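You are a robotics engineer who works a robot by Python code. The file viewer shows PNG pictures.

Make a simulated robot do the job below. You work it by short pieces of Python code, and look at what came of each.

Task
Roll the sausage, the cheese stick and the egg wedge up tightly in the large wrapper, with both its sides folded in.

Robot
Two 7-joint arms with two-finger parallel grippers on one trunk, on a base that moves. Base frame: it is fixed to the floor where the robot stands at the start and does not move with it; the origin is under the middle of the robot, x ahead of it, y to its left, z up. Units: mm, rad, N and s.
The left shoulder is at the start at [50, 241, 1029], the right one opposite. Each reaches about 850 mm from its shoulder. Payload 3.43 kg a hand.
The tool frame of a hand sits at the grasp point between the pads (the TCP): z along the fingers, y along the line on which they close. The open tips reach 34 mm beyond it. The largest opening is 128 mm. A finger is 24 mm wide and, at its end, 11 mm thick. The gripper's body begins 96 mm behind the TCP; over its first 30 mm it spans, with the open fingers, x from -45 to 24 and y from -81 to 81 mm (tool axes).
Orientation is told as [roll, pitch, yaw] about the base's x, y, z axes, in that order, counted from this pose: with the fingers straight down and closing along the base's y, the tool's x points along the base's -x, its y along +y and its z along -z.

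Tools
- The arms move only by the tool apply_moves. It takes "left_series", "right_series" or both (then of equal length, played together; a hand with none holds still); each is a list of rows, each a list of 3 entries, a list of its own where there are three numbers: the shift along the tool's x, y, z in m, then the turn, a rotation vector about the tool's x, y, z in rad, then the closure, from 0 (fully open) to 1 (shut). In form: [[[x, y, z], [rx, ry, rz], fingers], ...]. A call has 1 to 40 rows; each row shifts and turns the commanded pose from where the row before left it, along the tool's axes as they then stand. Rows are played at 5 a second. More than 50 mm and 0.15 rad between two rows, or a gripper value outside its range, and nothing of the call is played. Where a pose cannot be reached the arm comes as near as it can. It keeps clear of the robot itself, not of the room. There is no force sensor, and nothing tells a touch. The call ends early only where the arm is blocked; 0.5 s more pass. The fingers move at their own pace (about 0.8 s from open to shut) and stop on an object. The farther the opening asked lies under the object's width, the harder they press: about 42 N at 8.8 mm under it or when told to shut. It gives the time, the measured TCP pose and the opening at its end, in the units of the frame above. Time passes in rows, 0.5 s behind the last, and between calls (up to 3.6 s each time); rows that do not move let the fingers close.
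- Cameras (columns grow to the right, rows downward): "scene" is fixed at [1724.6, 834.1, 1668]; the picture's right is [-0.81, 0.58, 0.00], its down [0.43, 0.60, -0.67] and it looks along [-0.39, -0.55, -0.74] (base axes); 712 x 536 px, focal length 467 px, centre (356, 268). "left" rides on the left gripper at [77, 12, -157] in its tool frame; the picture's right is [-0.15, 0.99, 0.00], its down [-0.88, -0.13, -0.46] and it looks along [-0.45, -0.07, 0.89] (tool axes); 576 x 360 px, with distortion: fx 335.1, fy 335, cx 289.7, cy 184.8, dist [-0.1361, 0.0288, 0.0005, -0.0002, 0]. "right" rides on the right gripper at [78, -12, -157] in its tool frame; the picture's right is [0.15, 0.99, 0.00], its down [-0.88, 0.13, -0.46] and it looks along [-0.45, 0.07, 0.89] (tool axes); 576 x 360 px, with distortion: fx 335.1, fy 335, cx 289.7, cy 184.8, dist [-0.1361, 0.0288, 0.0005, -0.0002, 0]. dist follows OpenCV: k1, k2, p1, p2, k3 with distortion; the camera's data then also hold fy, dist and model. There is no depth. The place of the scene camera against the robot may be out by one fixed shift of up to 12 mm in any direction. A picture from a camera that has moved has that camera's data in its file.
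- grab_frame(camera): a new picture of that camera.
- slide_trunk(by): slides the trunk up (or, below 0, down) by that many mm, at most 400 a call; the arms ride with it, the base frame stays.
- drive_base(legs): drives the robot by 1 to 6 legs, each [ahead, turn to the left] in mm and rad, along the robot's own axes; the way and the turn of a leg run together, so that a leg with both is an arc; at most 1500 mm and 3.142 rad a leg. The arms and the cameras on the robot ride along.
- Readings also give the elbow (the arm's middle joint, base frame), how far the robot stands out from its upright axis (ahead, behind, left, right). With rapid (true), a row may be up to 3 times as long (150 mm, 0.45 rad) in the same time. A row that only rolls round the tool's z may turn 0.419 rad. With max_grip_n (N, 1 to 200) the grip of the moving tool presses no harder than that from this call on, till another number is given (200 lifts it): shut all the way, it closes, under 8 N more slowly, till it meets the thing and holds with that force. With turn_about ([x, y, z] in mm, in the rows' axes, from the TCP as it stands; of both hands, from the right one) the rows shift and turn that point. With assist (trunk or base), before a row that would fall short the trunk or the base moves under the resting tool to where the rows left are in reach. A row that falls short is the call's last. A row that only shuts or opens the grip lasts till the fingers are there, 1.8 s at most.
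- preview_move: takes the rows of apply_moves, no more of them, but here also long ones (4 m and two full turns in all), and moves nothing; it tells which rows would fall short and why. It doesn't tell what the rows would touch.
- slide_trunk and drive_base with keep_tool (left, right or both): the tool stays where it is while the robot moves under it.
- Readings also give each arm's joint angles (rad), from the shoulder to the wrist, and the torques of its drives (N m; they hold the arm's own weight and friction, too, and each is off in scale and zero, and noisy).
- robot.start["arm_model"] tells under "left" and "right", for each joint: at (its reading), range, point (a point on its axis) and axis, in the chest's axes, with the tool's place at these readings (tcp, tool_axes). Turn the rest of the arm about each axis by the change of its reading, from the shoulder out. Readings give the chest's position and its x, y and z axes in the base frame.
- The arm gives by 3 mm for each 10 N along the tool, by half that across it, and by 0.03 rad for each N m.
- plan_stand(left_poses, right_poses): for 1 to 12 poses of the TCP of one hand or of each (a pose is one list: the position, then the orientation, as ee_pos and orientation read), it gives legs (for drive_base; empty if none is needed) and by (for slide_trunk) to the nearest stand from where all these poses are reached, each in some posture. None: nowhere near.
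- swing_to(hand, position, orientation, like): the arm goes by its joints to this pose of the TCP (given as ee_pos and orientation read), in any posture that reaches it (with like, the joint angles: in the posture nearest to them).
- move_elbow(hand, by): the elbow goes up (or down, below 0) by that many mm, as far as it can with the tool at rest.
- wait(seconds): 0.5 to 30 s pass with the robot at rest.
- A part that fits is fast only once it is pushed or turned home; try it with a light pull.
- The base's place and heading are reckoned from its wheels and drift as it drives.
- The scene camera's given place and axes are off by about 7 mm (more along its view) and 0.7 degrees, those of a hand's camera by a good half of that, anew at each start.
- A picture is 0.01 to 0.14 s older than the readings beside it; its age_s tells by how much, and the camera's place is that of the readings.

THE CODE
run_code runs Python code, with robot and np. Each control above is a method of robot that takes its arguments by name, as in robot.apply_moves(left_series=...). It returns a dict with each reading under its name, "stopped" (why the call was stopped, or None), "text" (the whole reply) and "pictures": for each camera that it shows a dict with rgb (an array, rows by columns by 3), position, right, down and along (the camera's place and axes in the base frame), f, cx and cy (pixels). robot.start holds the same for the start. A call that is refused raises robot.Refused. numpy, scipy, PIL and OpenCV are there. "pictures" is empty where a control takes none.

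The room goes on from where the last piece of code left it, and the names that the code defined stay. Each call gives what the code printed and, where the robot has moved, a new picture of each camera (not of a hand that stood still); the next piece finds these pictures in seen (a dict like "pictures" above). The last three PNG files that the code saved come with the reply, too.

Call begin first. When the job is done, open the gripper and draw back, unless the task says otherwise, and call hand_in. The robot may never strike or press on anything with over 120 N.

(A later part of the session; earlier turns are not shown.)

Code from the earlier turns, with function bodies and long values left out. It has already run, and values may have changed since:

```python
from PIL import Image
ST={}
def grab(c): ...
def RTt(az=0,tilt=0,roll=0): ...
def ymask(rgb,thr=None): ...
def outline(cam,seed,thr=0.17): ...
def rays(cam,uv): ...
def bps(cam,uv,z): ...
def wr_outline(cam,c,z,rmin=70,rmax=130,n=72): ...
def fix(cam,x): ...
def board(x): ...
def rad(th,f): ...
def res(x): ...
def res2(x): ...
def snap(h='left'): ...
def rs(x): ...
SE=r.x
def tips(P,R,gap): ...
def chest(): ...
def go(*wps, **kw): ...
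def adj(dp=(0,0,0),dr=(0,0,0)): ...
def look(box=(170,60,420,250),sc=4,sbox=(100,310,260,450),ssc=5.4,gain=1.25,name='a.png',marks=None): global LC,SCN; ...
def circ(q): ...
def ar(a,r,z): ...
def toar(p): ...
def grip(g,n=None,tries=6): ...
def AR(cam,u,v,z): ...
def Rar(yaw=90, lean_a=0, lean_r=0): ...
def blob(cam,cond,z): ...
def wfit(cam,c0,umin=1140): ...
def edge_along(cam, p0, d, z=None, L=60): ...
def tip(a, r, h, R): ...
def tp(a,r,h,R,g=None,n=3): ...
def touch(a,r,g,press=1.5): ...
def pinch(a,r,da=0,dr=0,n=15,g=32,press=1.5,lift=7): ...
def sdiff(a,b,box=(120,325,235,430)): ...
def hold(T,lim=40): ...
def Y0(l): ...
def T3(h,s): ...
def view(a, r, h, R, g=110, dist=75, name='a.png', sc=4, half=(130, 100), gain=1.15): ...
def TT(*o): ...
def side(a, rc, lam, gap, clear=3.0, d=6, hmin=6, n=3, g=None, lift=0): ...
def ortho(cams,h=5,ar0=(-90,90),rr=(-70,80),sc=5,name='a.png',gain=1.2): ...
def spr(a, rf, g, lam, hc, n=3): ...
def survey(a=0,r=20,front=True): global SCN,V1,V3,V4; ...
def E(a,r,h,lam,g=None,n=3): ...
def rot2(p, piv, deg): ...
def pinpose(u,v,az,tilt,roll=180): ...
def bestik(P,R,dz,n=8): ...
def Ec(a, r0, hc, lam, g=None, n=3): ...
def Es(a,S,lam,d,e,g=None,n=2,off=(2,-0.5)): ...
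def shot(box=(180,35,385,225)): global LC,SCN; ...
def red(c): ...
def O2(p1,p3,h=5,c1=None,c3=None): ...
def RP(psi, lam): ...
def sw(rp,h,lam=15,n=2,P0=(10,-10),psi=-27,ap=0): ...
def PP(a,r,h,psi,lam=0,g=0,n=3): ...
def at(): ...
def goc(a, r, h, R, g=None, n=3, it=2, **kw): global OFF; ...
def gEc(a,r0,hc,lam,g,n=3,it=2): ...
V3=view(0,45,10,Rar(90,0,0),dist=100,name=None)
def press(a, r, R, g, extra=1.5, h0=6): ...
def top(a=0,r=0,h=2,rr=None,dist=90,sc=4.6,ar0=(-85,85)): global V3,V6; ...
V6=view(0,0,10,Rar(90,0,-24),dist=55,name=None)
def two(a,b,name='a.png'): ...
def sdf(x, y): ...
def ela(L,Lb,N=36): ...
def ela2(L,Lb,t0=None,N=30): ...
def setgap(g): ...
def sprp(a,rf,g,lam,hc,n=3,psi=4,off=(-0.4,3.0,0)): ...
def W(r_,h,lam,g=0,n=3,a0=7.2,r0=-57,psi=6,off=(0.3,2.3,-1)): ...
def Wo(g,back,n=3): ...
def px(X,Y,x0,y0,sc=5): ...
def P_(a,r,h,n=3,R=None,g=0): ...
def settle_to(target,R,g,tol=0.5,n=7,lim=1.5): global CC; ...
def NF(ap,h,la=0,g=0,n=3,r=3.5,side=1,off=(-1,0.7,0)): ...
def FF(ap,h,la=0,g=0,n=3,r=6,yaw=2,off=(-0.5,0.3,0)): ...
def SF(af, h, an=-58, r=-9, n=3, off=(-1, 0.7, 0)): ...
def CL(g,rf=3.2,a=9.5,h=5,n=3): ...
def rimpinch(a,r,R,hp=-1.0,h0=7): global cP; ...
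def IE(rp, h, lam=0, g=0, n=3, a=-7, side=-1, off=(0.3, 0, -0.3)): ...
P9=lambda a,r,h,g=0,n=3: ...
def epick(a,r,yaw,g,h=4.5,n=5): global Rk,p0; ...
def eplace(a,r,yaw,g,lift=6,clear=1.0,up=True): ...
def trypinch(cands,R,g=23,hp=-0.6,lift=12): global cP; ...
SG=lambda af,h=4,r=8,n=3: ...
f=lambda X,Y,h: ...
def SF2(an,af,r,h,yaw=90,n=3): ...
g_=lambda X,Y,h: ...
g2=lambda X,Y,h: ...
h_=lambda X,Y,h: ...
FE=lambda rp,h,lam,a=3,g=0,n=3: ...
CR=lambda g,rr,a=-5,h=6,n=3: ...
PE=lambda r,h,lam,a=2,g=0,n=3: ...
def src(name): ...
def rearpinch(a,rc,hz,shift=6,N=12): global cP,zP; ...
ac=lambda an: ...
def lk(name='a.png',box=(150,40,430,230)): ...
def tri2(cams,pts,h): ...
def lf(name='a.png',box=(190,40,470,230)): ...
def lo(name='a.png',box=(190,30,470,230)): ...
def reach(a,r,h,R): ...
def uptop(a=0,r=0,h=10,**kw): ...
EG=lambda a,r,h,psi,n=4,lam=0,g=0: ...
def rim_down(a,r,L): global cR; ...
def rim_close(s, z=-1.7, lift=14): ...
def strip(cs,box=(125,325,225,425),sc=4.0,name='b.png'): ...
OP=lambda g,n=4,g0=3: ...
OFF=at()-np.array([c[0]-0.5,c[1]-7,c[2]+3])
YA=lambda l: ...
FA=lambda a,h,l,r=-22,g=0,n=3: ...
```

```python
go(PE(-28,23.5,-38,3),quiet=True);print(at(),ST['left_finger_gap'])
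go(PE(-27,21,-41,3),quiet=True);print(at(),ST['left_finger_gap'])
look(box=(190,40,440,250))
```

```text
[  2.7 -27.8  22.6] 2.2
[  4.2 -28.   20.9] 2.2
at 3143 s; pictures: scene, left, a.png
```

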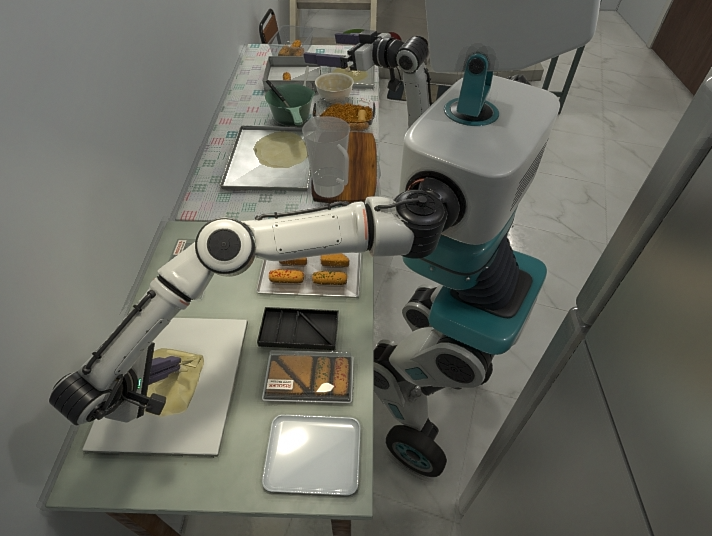

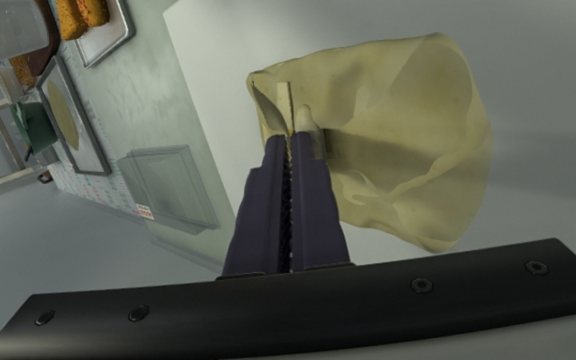

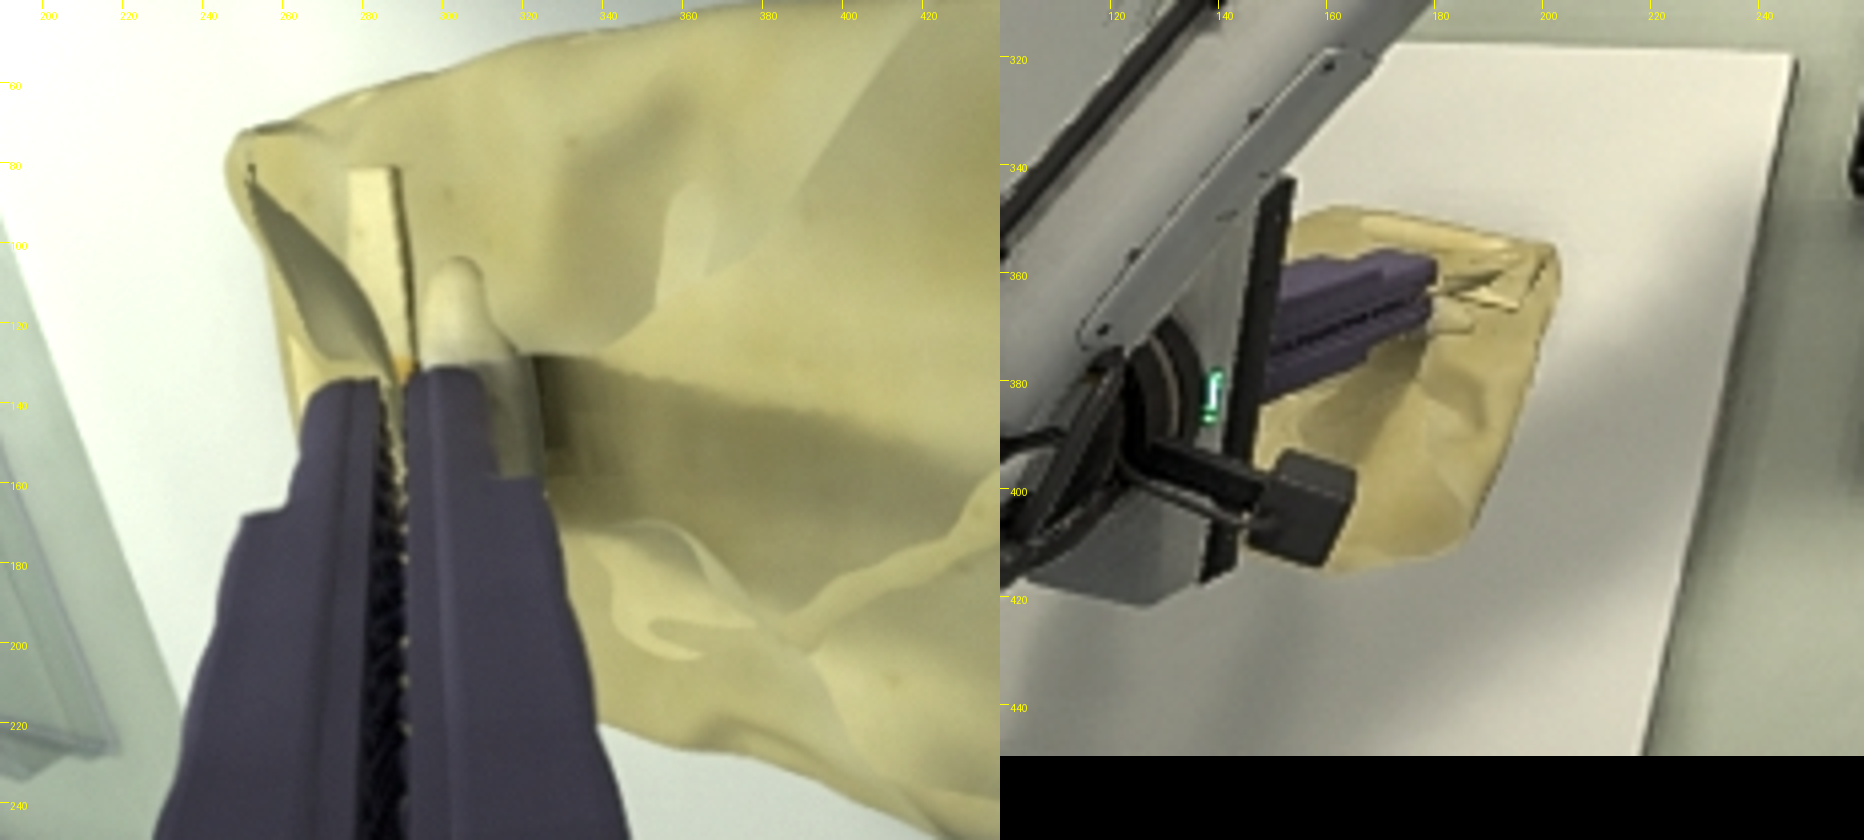

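```python
cs=[]
go(PE(-27,23.5,-41,3,g=8),PE(-27,23.5,-41,3,g=8,n=2),quiet=True,max_grip_n=200);print(at(),ST['left_finger_gap']);cs.append(fix(grab('scene'),SE))
go(PE(-20,25,-41,3,g=8),quiet=True);cs.append(fix(grab('scene'),SE))
go(PE(-10,28,-40,3,g=8),quiet=True);cs.append(fix(grab('scene'),SE))
go(PE(0,40,-35,3,g=8),quiet=True);cs.append(fix(grab('scene'),SE))
print(at())
strip(cs)
look(box=(150,40,440,250),sc=3.4)
```

```text
[  3.  -26.   22.4] 7.4
[ 2.4  0.5 39.8]
at 3148 s; pictures: scene, left, b.png, a.png
```

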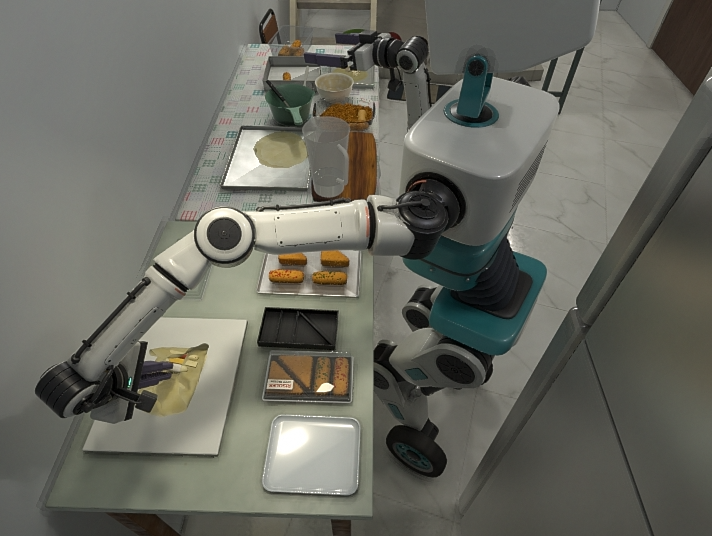

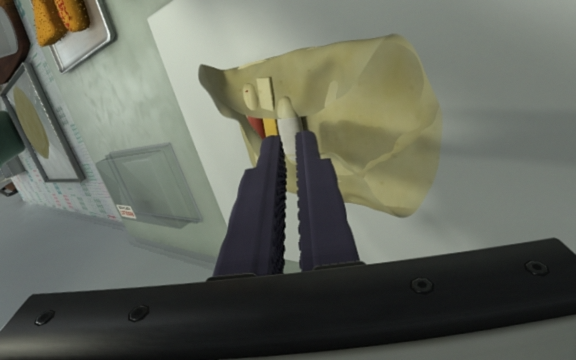

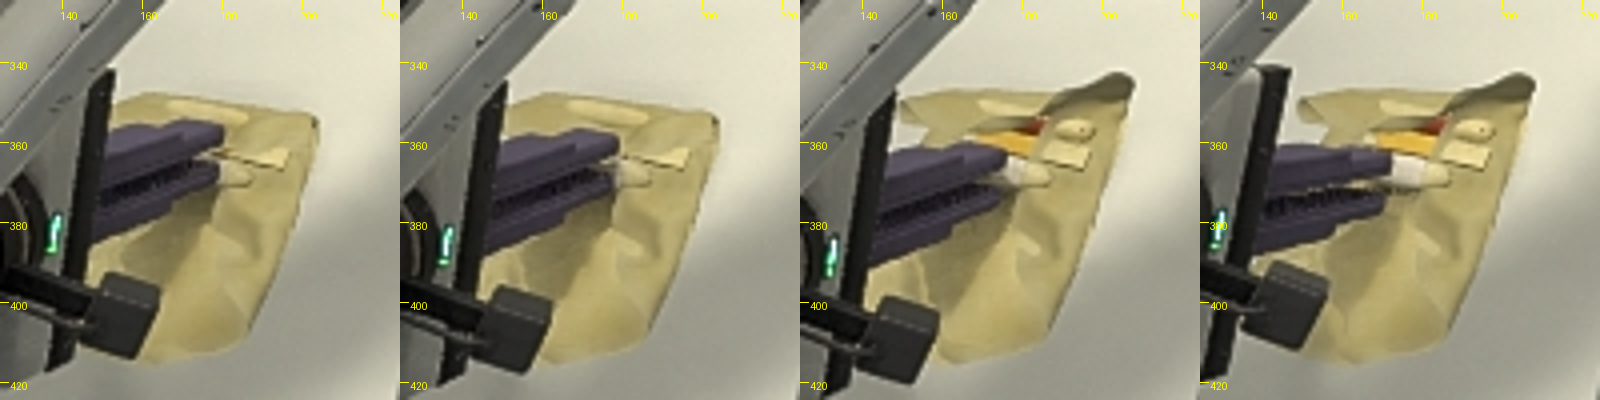

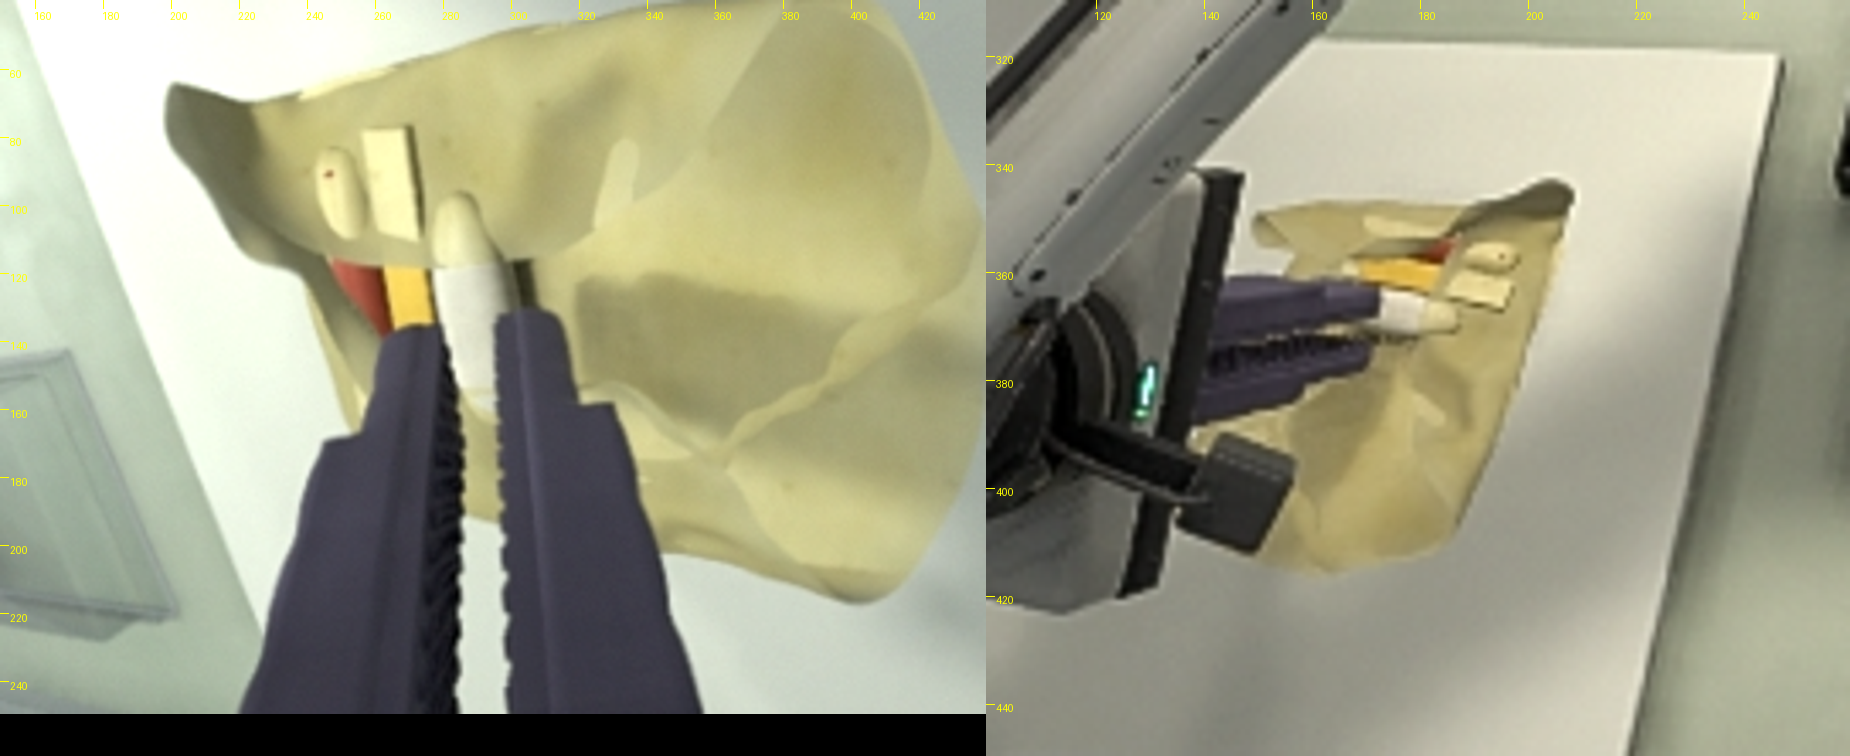

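```python
go(tp(0,-10,95,Y0(-20),None,4),quiet=True)
uptop(0,-15,h=10,rr=(-105,100),sc=4.6)
import shutil;shutil.copy('a.png','b.png')
c=view(-30,-45,12,Rar(0,28,0),dist=75,name='a.png',sc=4,half=(150,110))
```

```text
at 3157 s; pictures: scene, left, b.png, a.png
```

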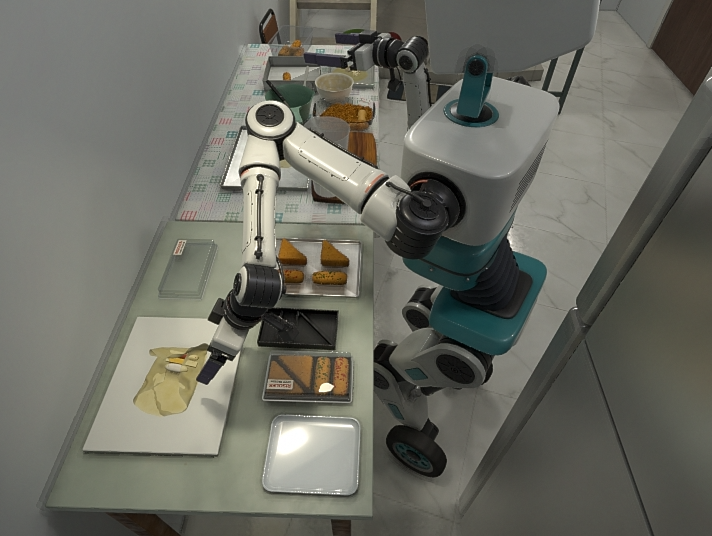

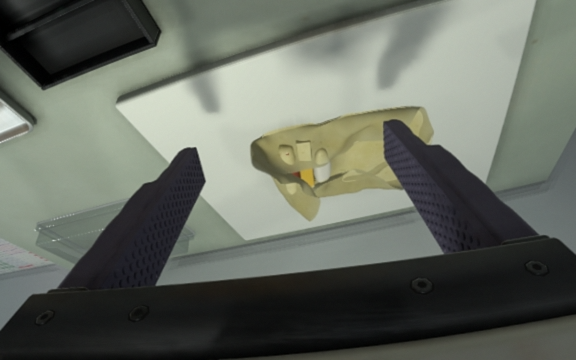

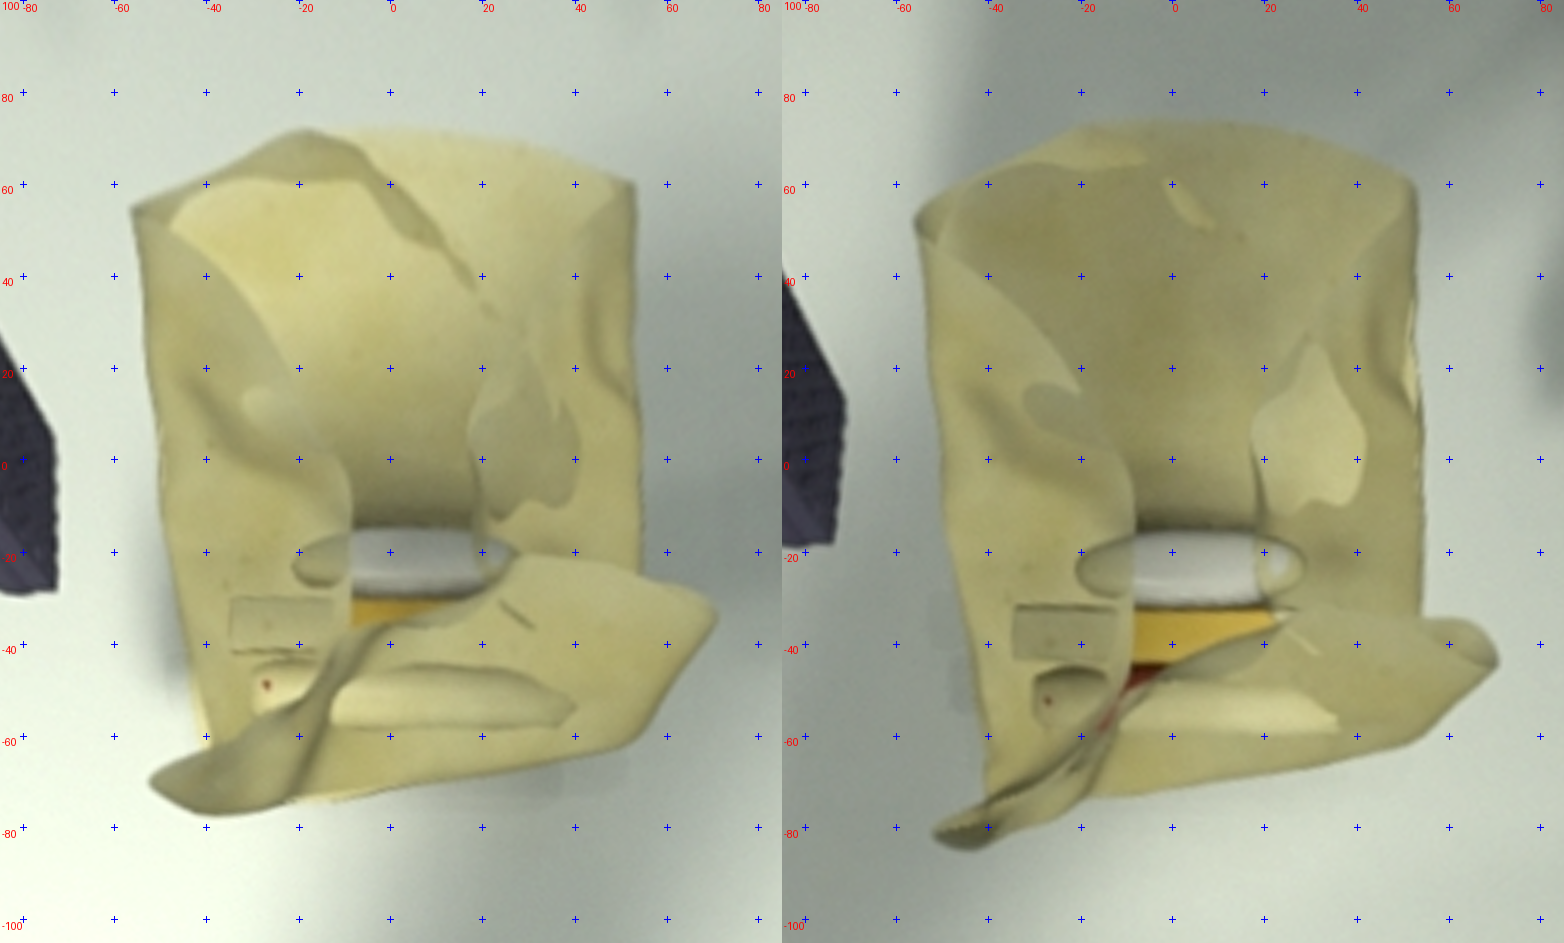

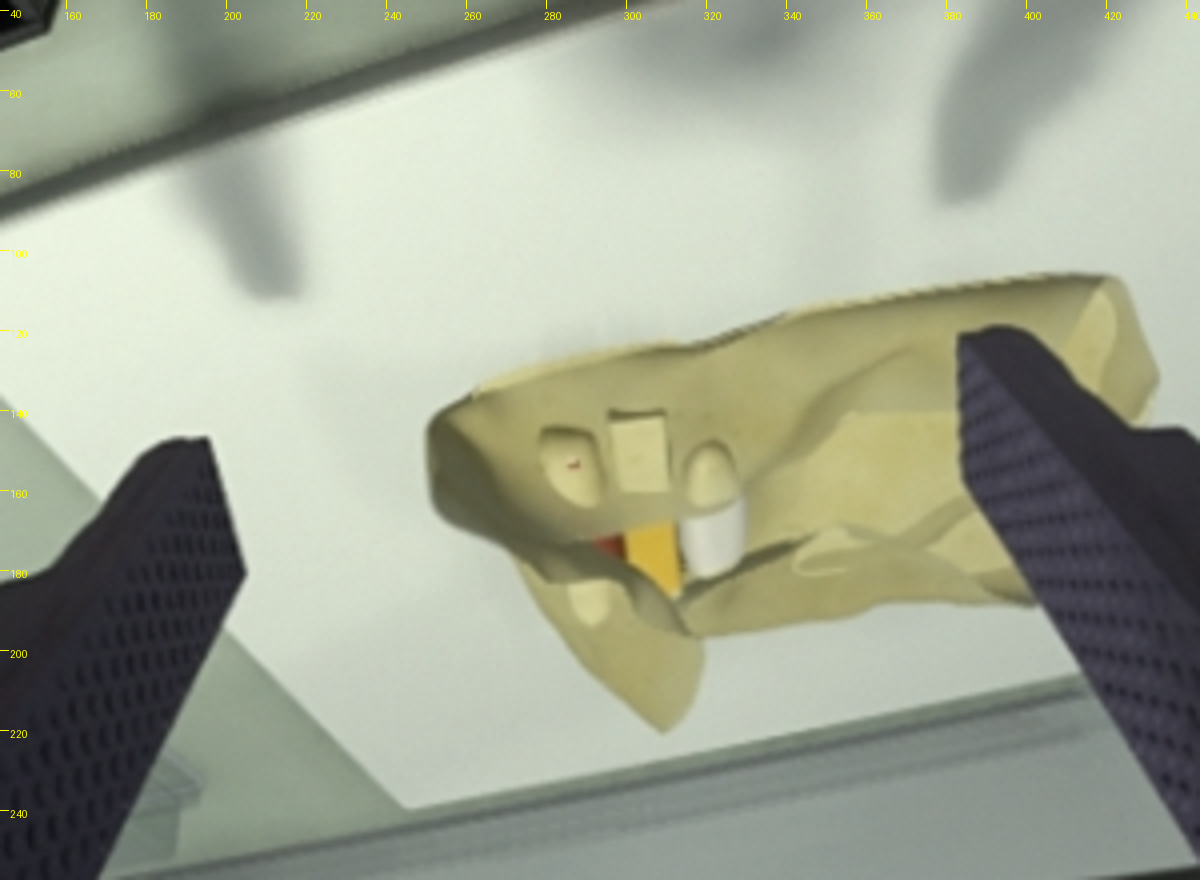

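```python
ims=[]
for hh in (22,30,38):
    ortho([V3,V6,c],h=hh,rr=(-100,-15),ar0=(-75,80),sc=4,name='t.png');ims.append(Image.open('t.png').copy())
I=Image.new('RGB',(ims[0].width,ims[0].height*3))
for i,m in enumerate(ims): I.paste(m,(0,i*m.height))
I.save('a.png')
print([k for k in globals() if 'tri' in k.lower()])
```

```text
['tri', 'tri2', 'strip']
at 3157 s; pictures: t.png, a.png
```

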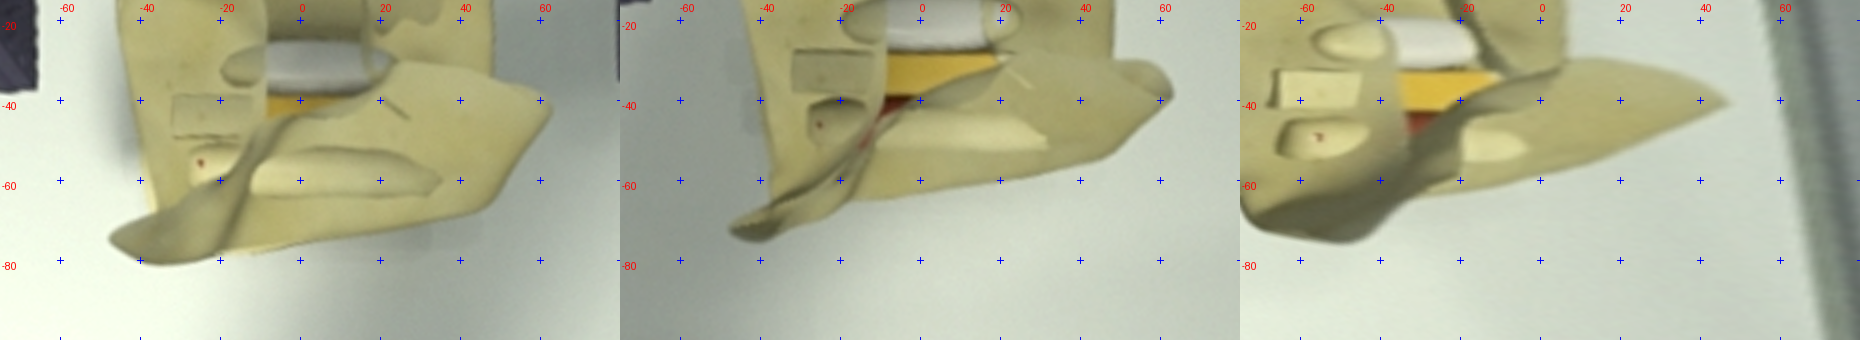

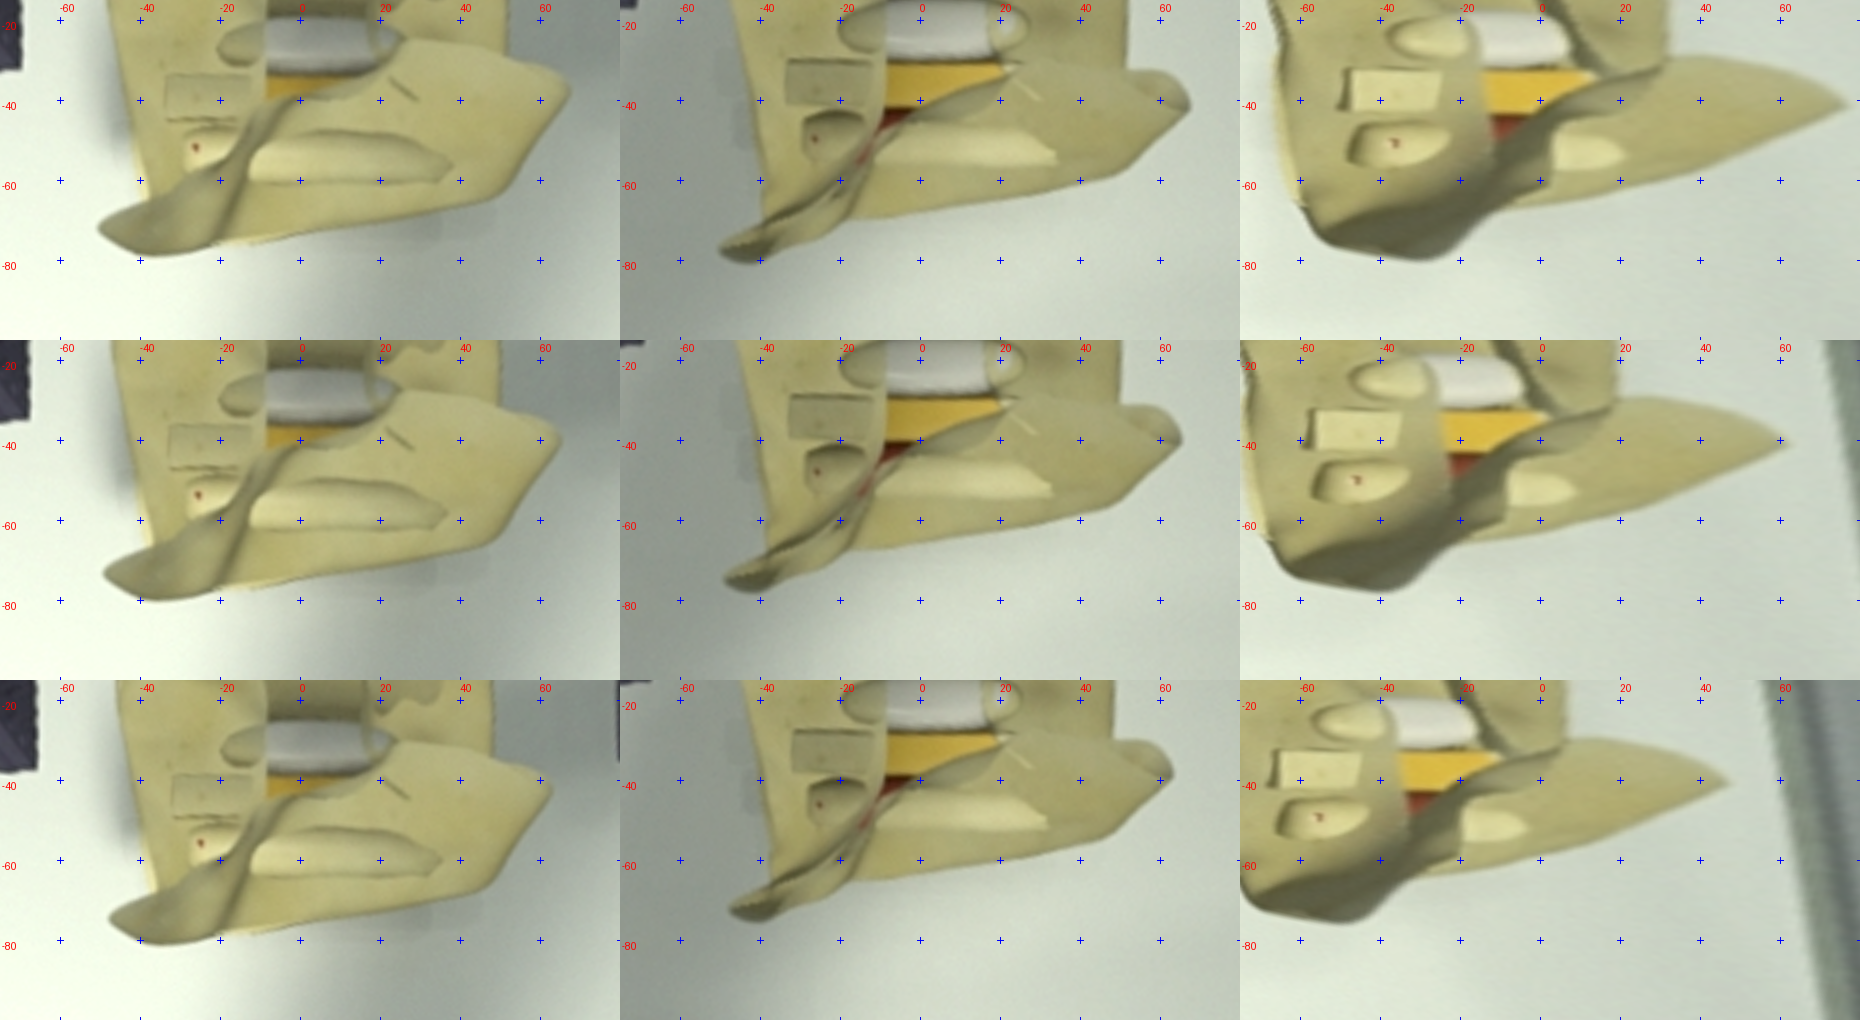

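```python
go(tp(-44,-98,80,Y0(0),0,5),quiet=True,max_grip_n=200);setgap(0)
goc(-44,-98,40,Y0(0),0,n=4,it=1)
goc(-44,-96,18,Y0(0),0,n=4,it=2)
print(ST['left_elbow'] if 'left_elbow' in ST else [k for k in ST if 'elbow' in k])
look(box=(200,40,450,250))
```

```text
gap set 0.1
at [-44.9 -98.1  41.5] off [ 3.4  0.7 -3.7] gap 0.1
at [-43.9 -96.1  17.4] off [ 3.5  0.6 -4.3] gap 0.1
[1371.2, 118.1, 1141.7]
at 3161 s; pictures: scene, left, a.png
```

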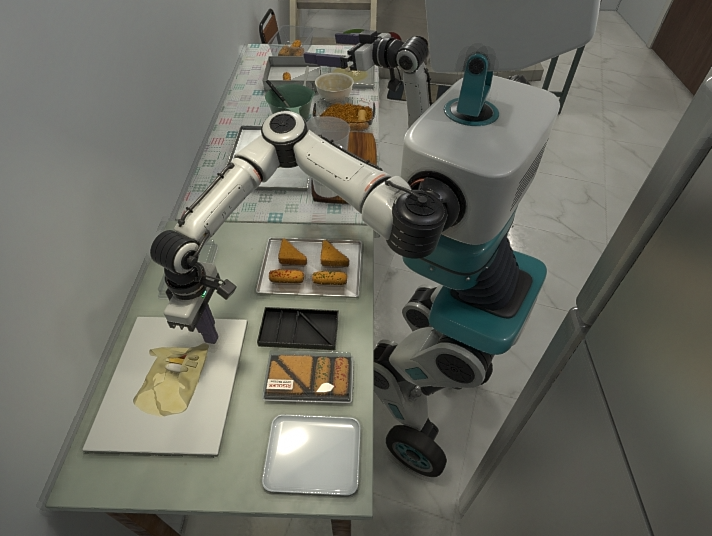

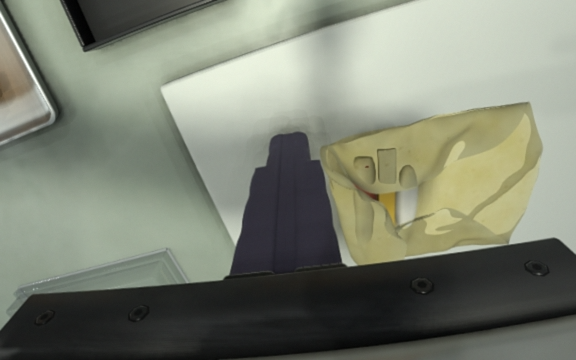

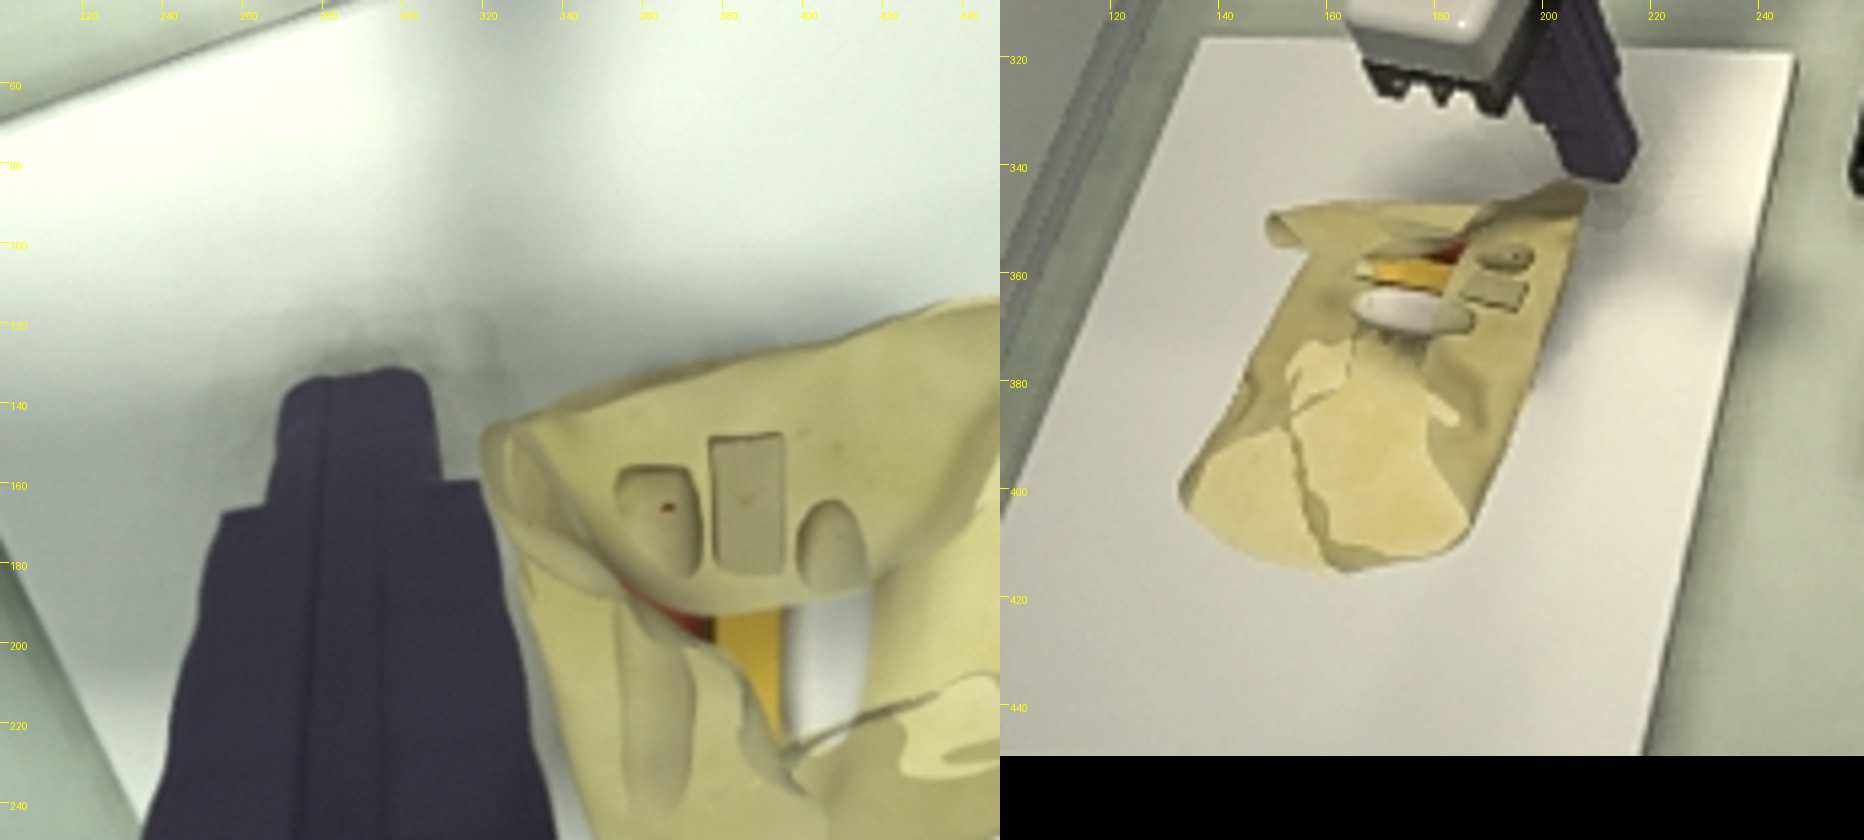

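```python
FP=lambda a,r,h,lam=0,n=3,g=0: tp(a-OFF[0],r-OFF[1],h-OFF[2],Y0(lam),g,n)
cs=[]
for r_,h_ in [(-82,19),(-72,20),(-63,20)]:
    go(FP(-44,r_,h_),quiet=True);print(at());cs.append(fix(grab('scene'),SE))
strip(cs,box=(130,315,230,415))
look(box=(200,40,450,250))
```

```text
[-45.  -82.1  19. ]
[-44.8 -71.9  18.8]
[-45.4 -63.6  19.8]
at 3164 s; pictures: scene, left, b.png, a.png
```

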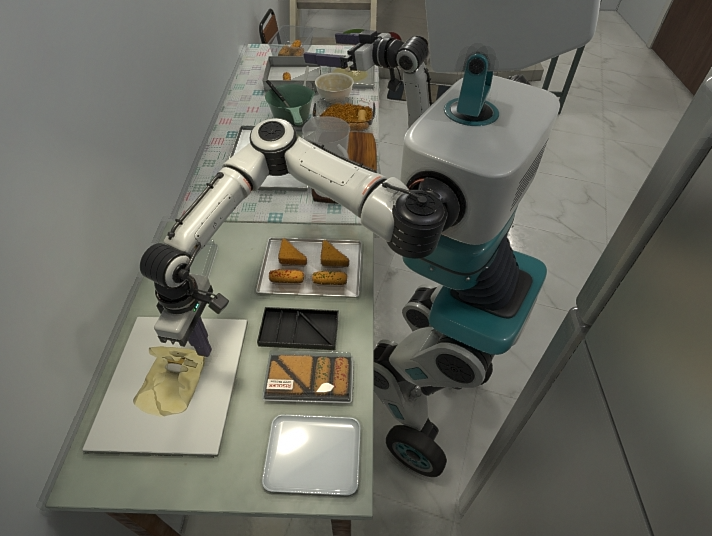

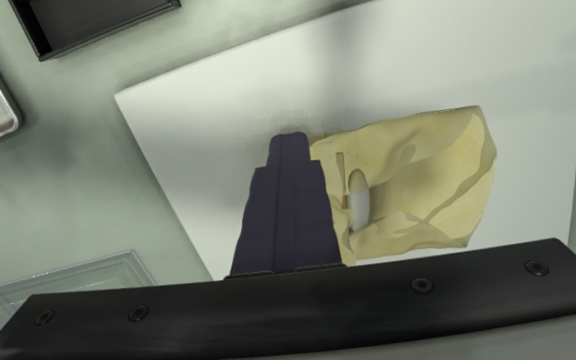

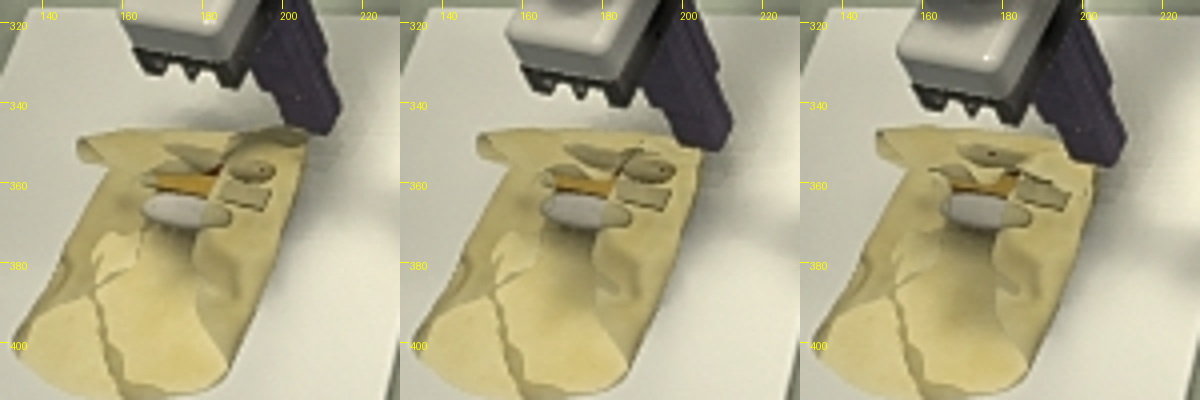

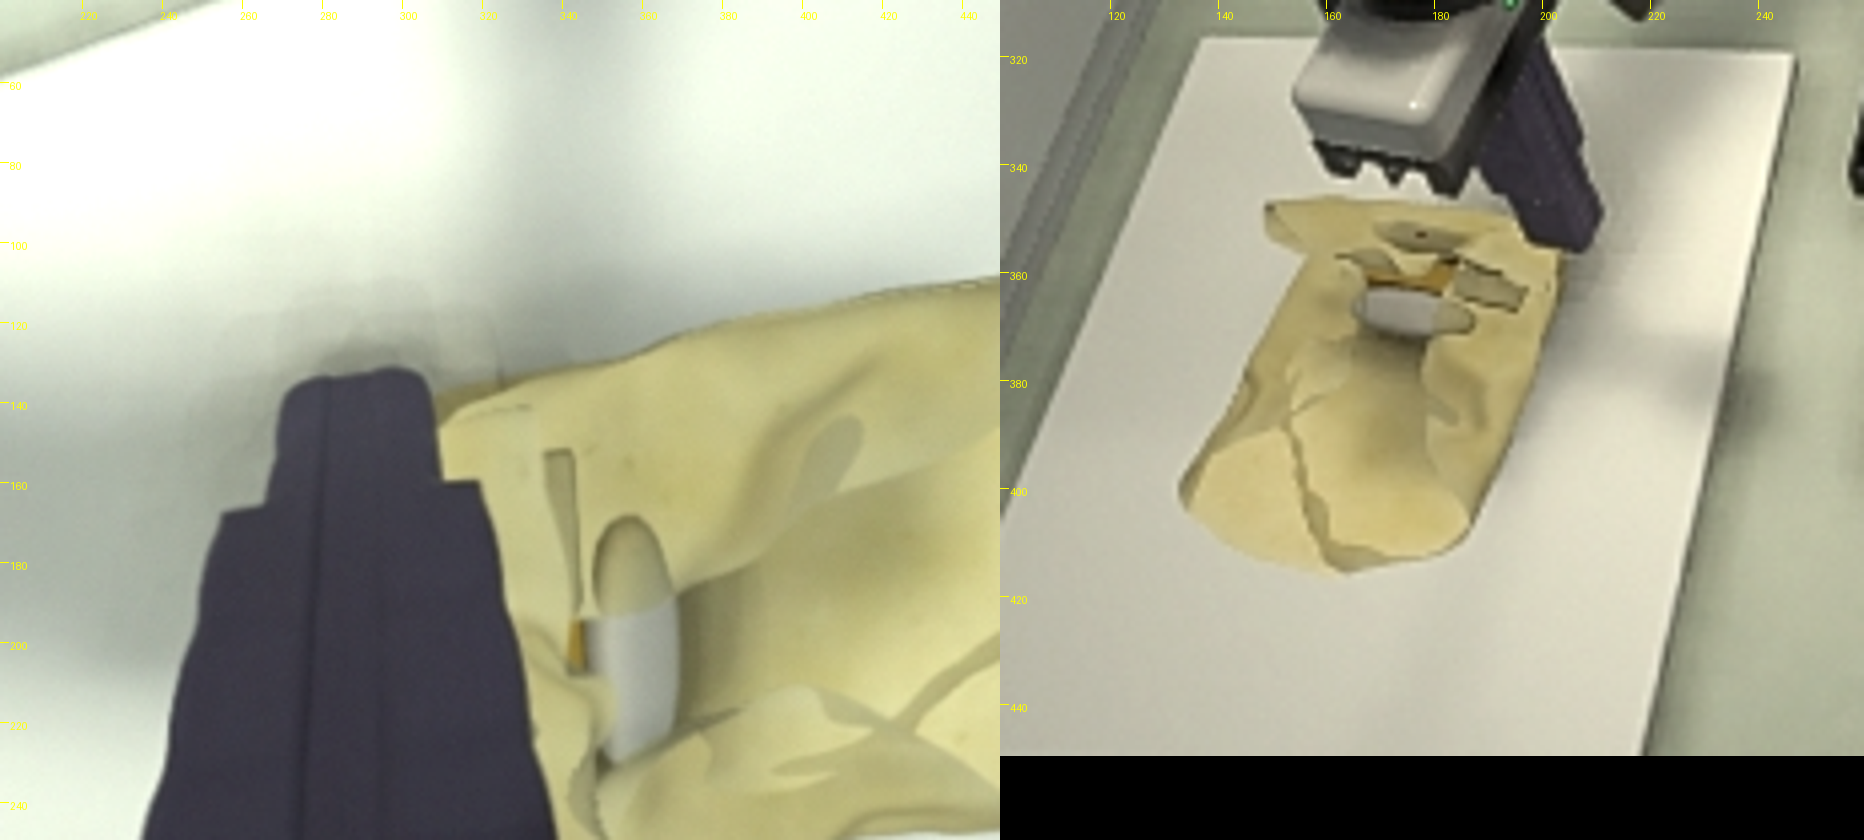

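```python
cs=[]
for r_,h_ in [(-59,17),(-58,11),(-58,6),(-58,2)]:
    go(FP(-45,r_,h_),quiet=True);print(at());cs.append(fix(grab('scene'),SE))
strip(cs,box=(130,315,230,415))
look(box=(200,40,450,250))
```

```text
[-45.7 -59.1  16.4]
[-45.3 -58.   11.8]
[-45.7 -58.7   5.5]
[-45.1 -59.5   3.1]
at 3168 s; pictures: scene, left, b.png, a.png
```

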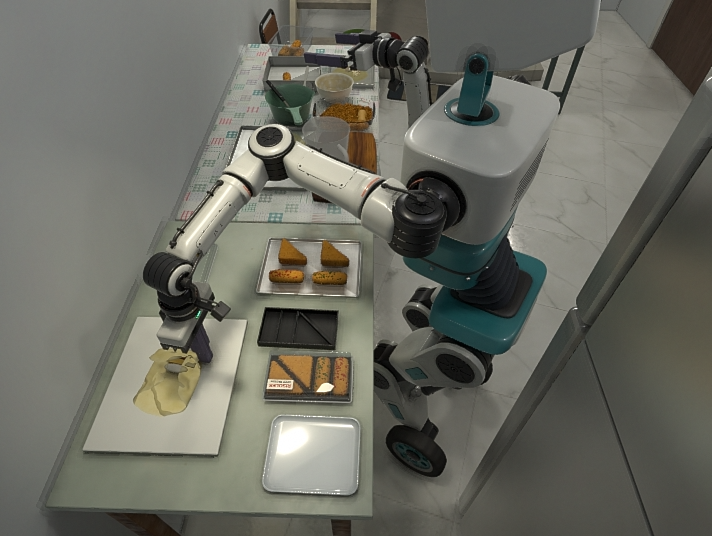

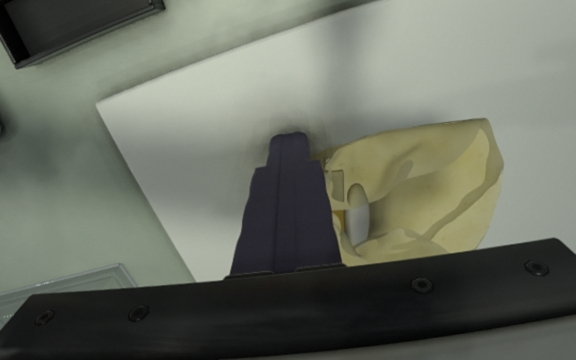

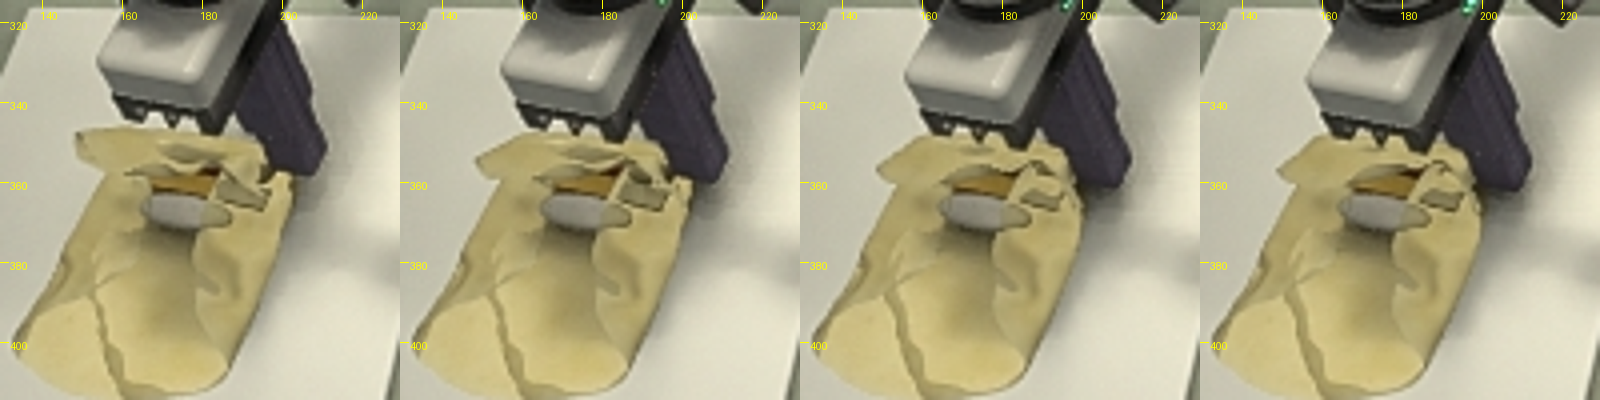

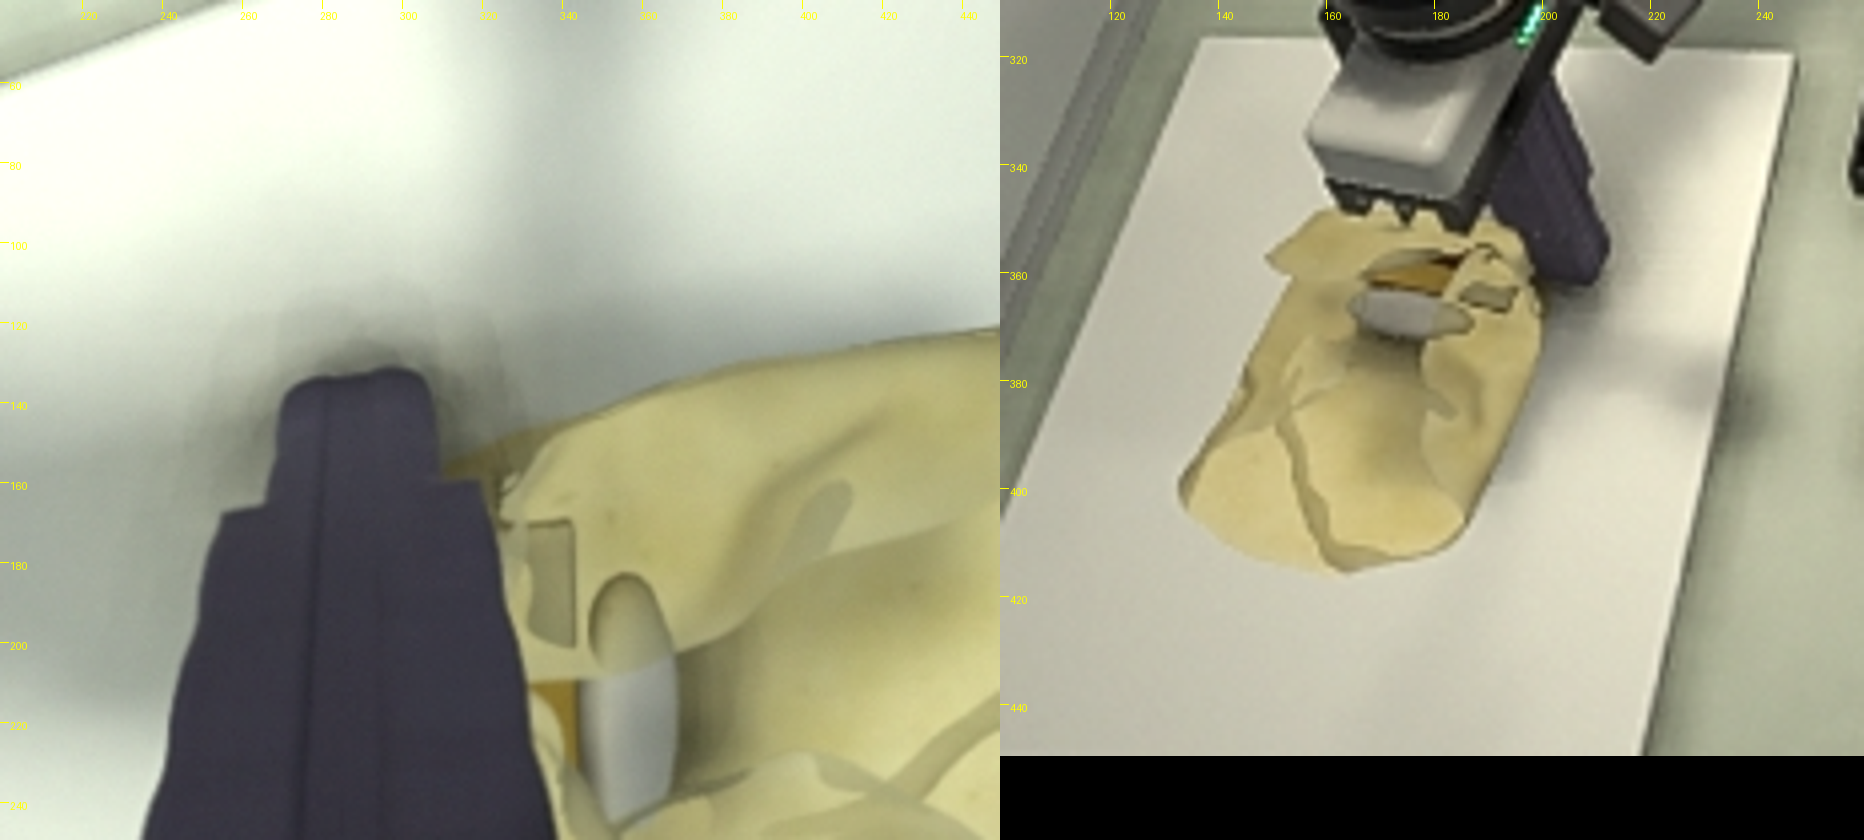

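```python
cs=[]
go(FP(-45,-58,-1),quiet=True);print(at())
go(FP(-45,-58,-3),quiet=True);print(at());cs.append(fix(grab('scene'),SE))
for a_,h_ in [(-46,8),(-48,20),(-50,45)]:
    go(FP(a_,-58,h_),quiet=True);print(at());cs.append(fix(grab('scene'),SE))
strip(cs,box=(130,315,230,415))
uptop(0,-15,h=12,rr=(-105,100),sc=4.6)
```

```text
[-45.  -59.5   2.6]
[-45.9 -58.5   3.1]
[-44.9 -58.5   7.9]
[-48.4 -58.   20. ]
[-49.7 -57.5  45.1]
at 3178 s; pictures: scene, left, b.png, a.png
```

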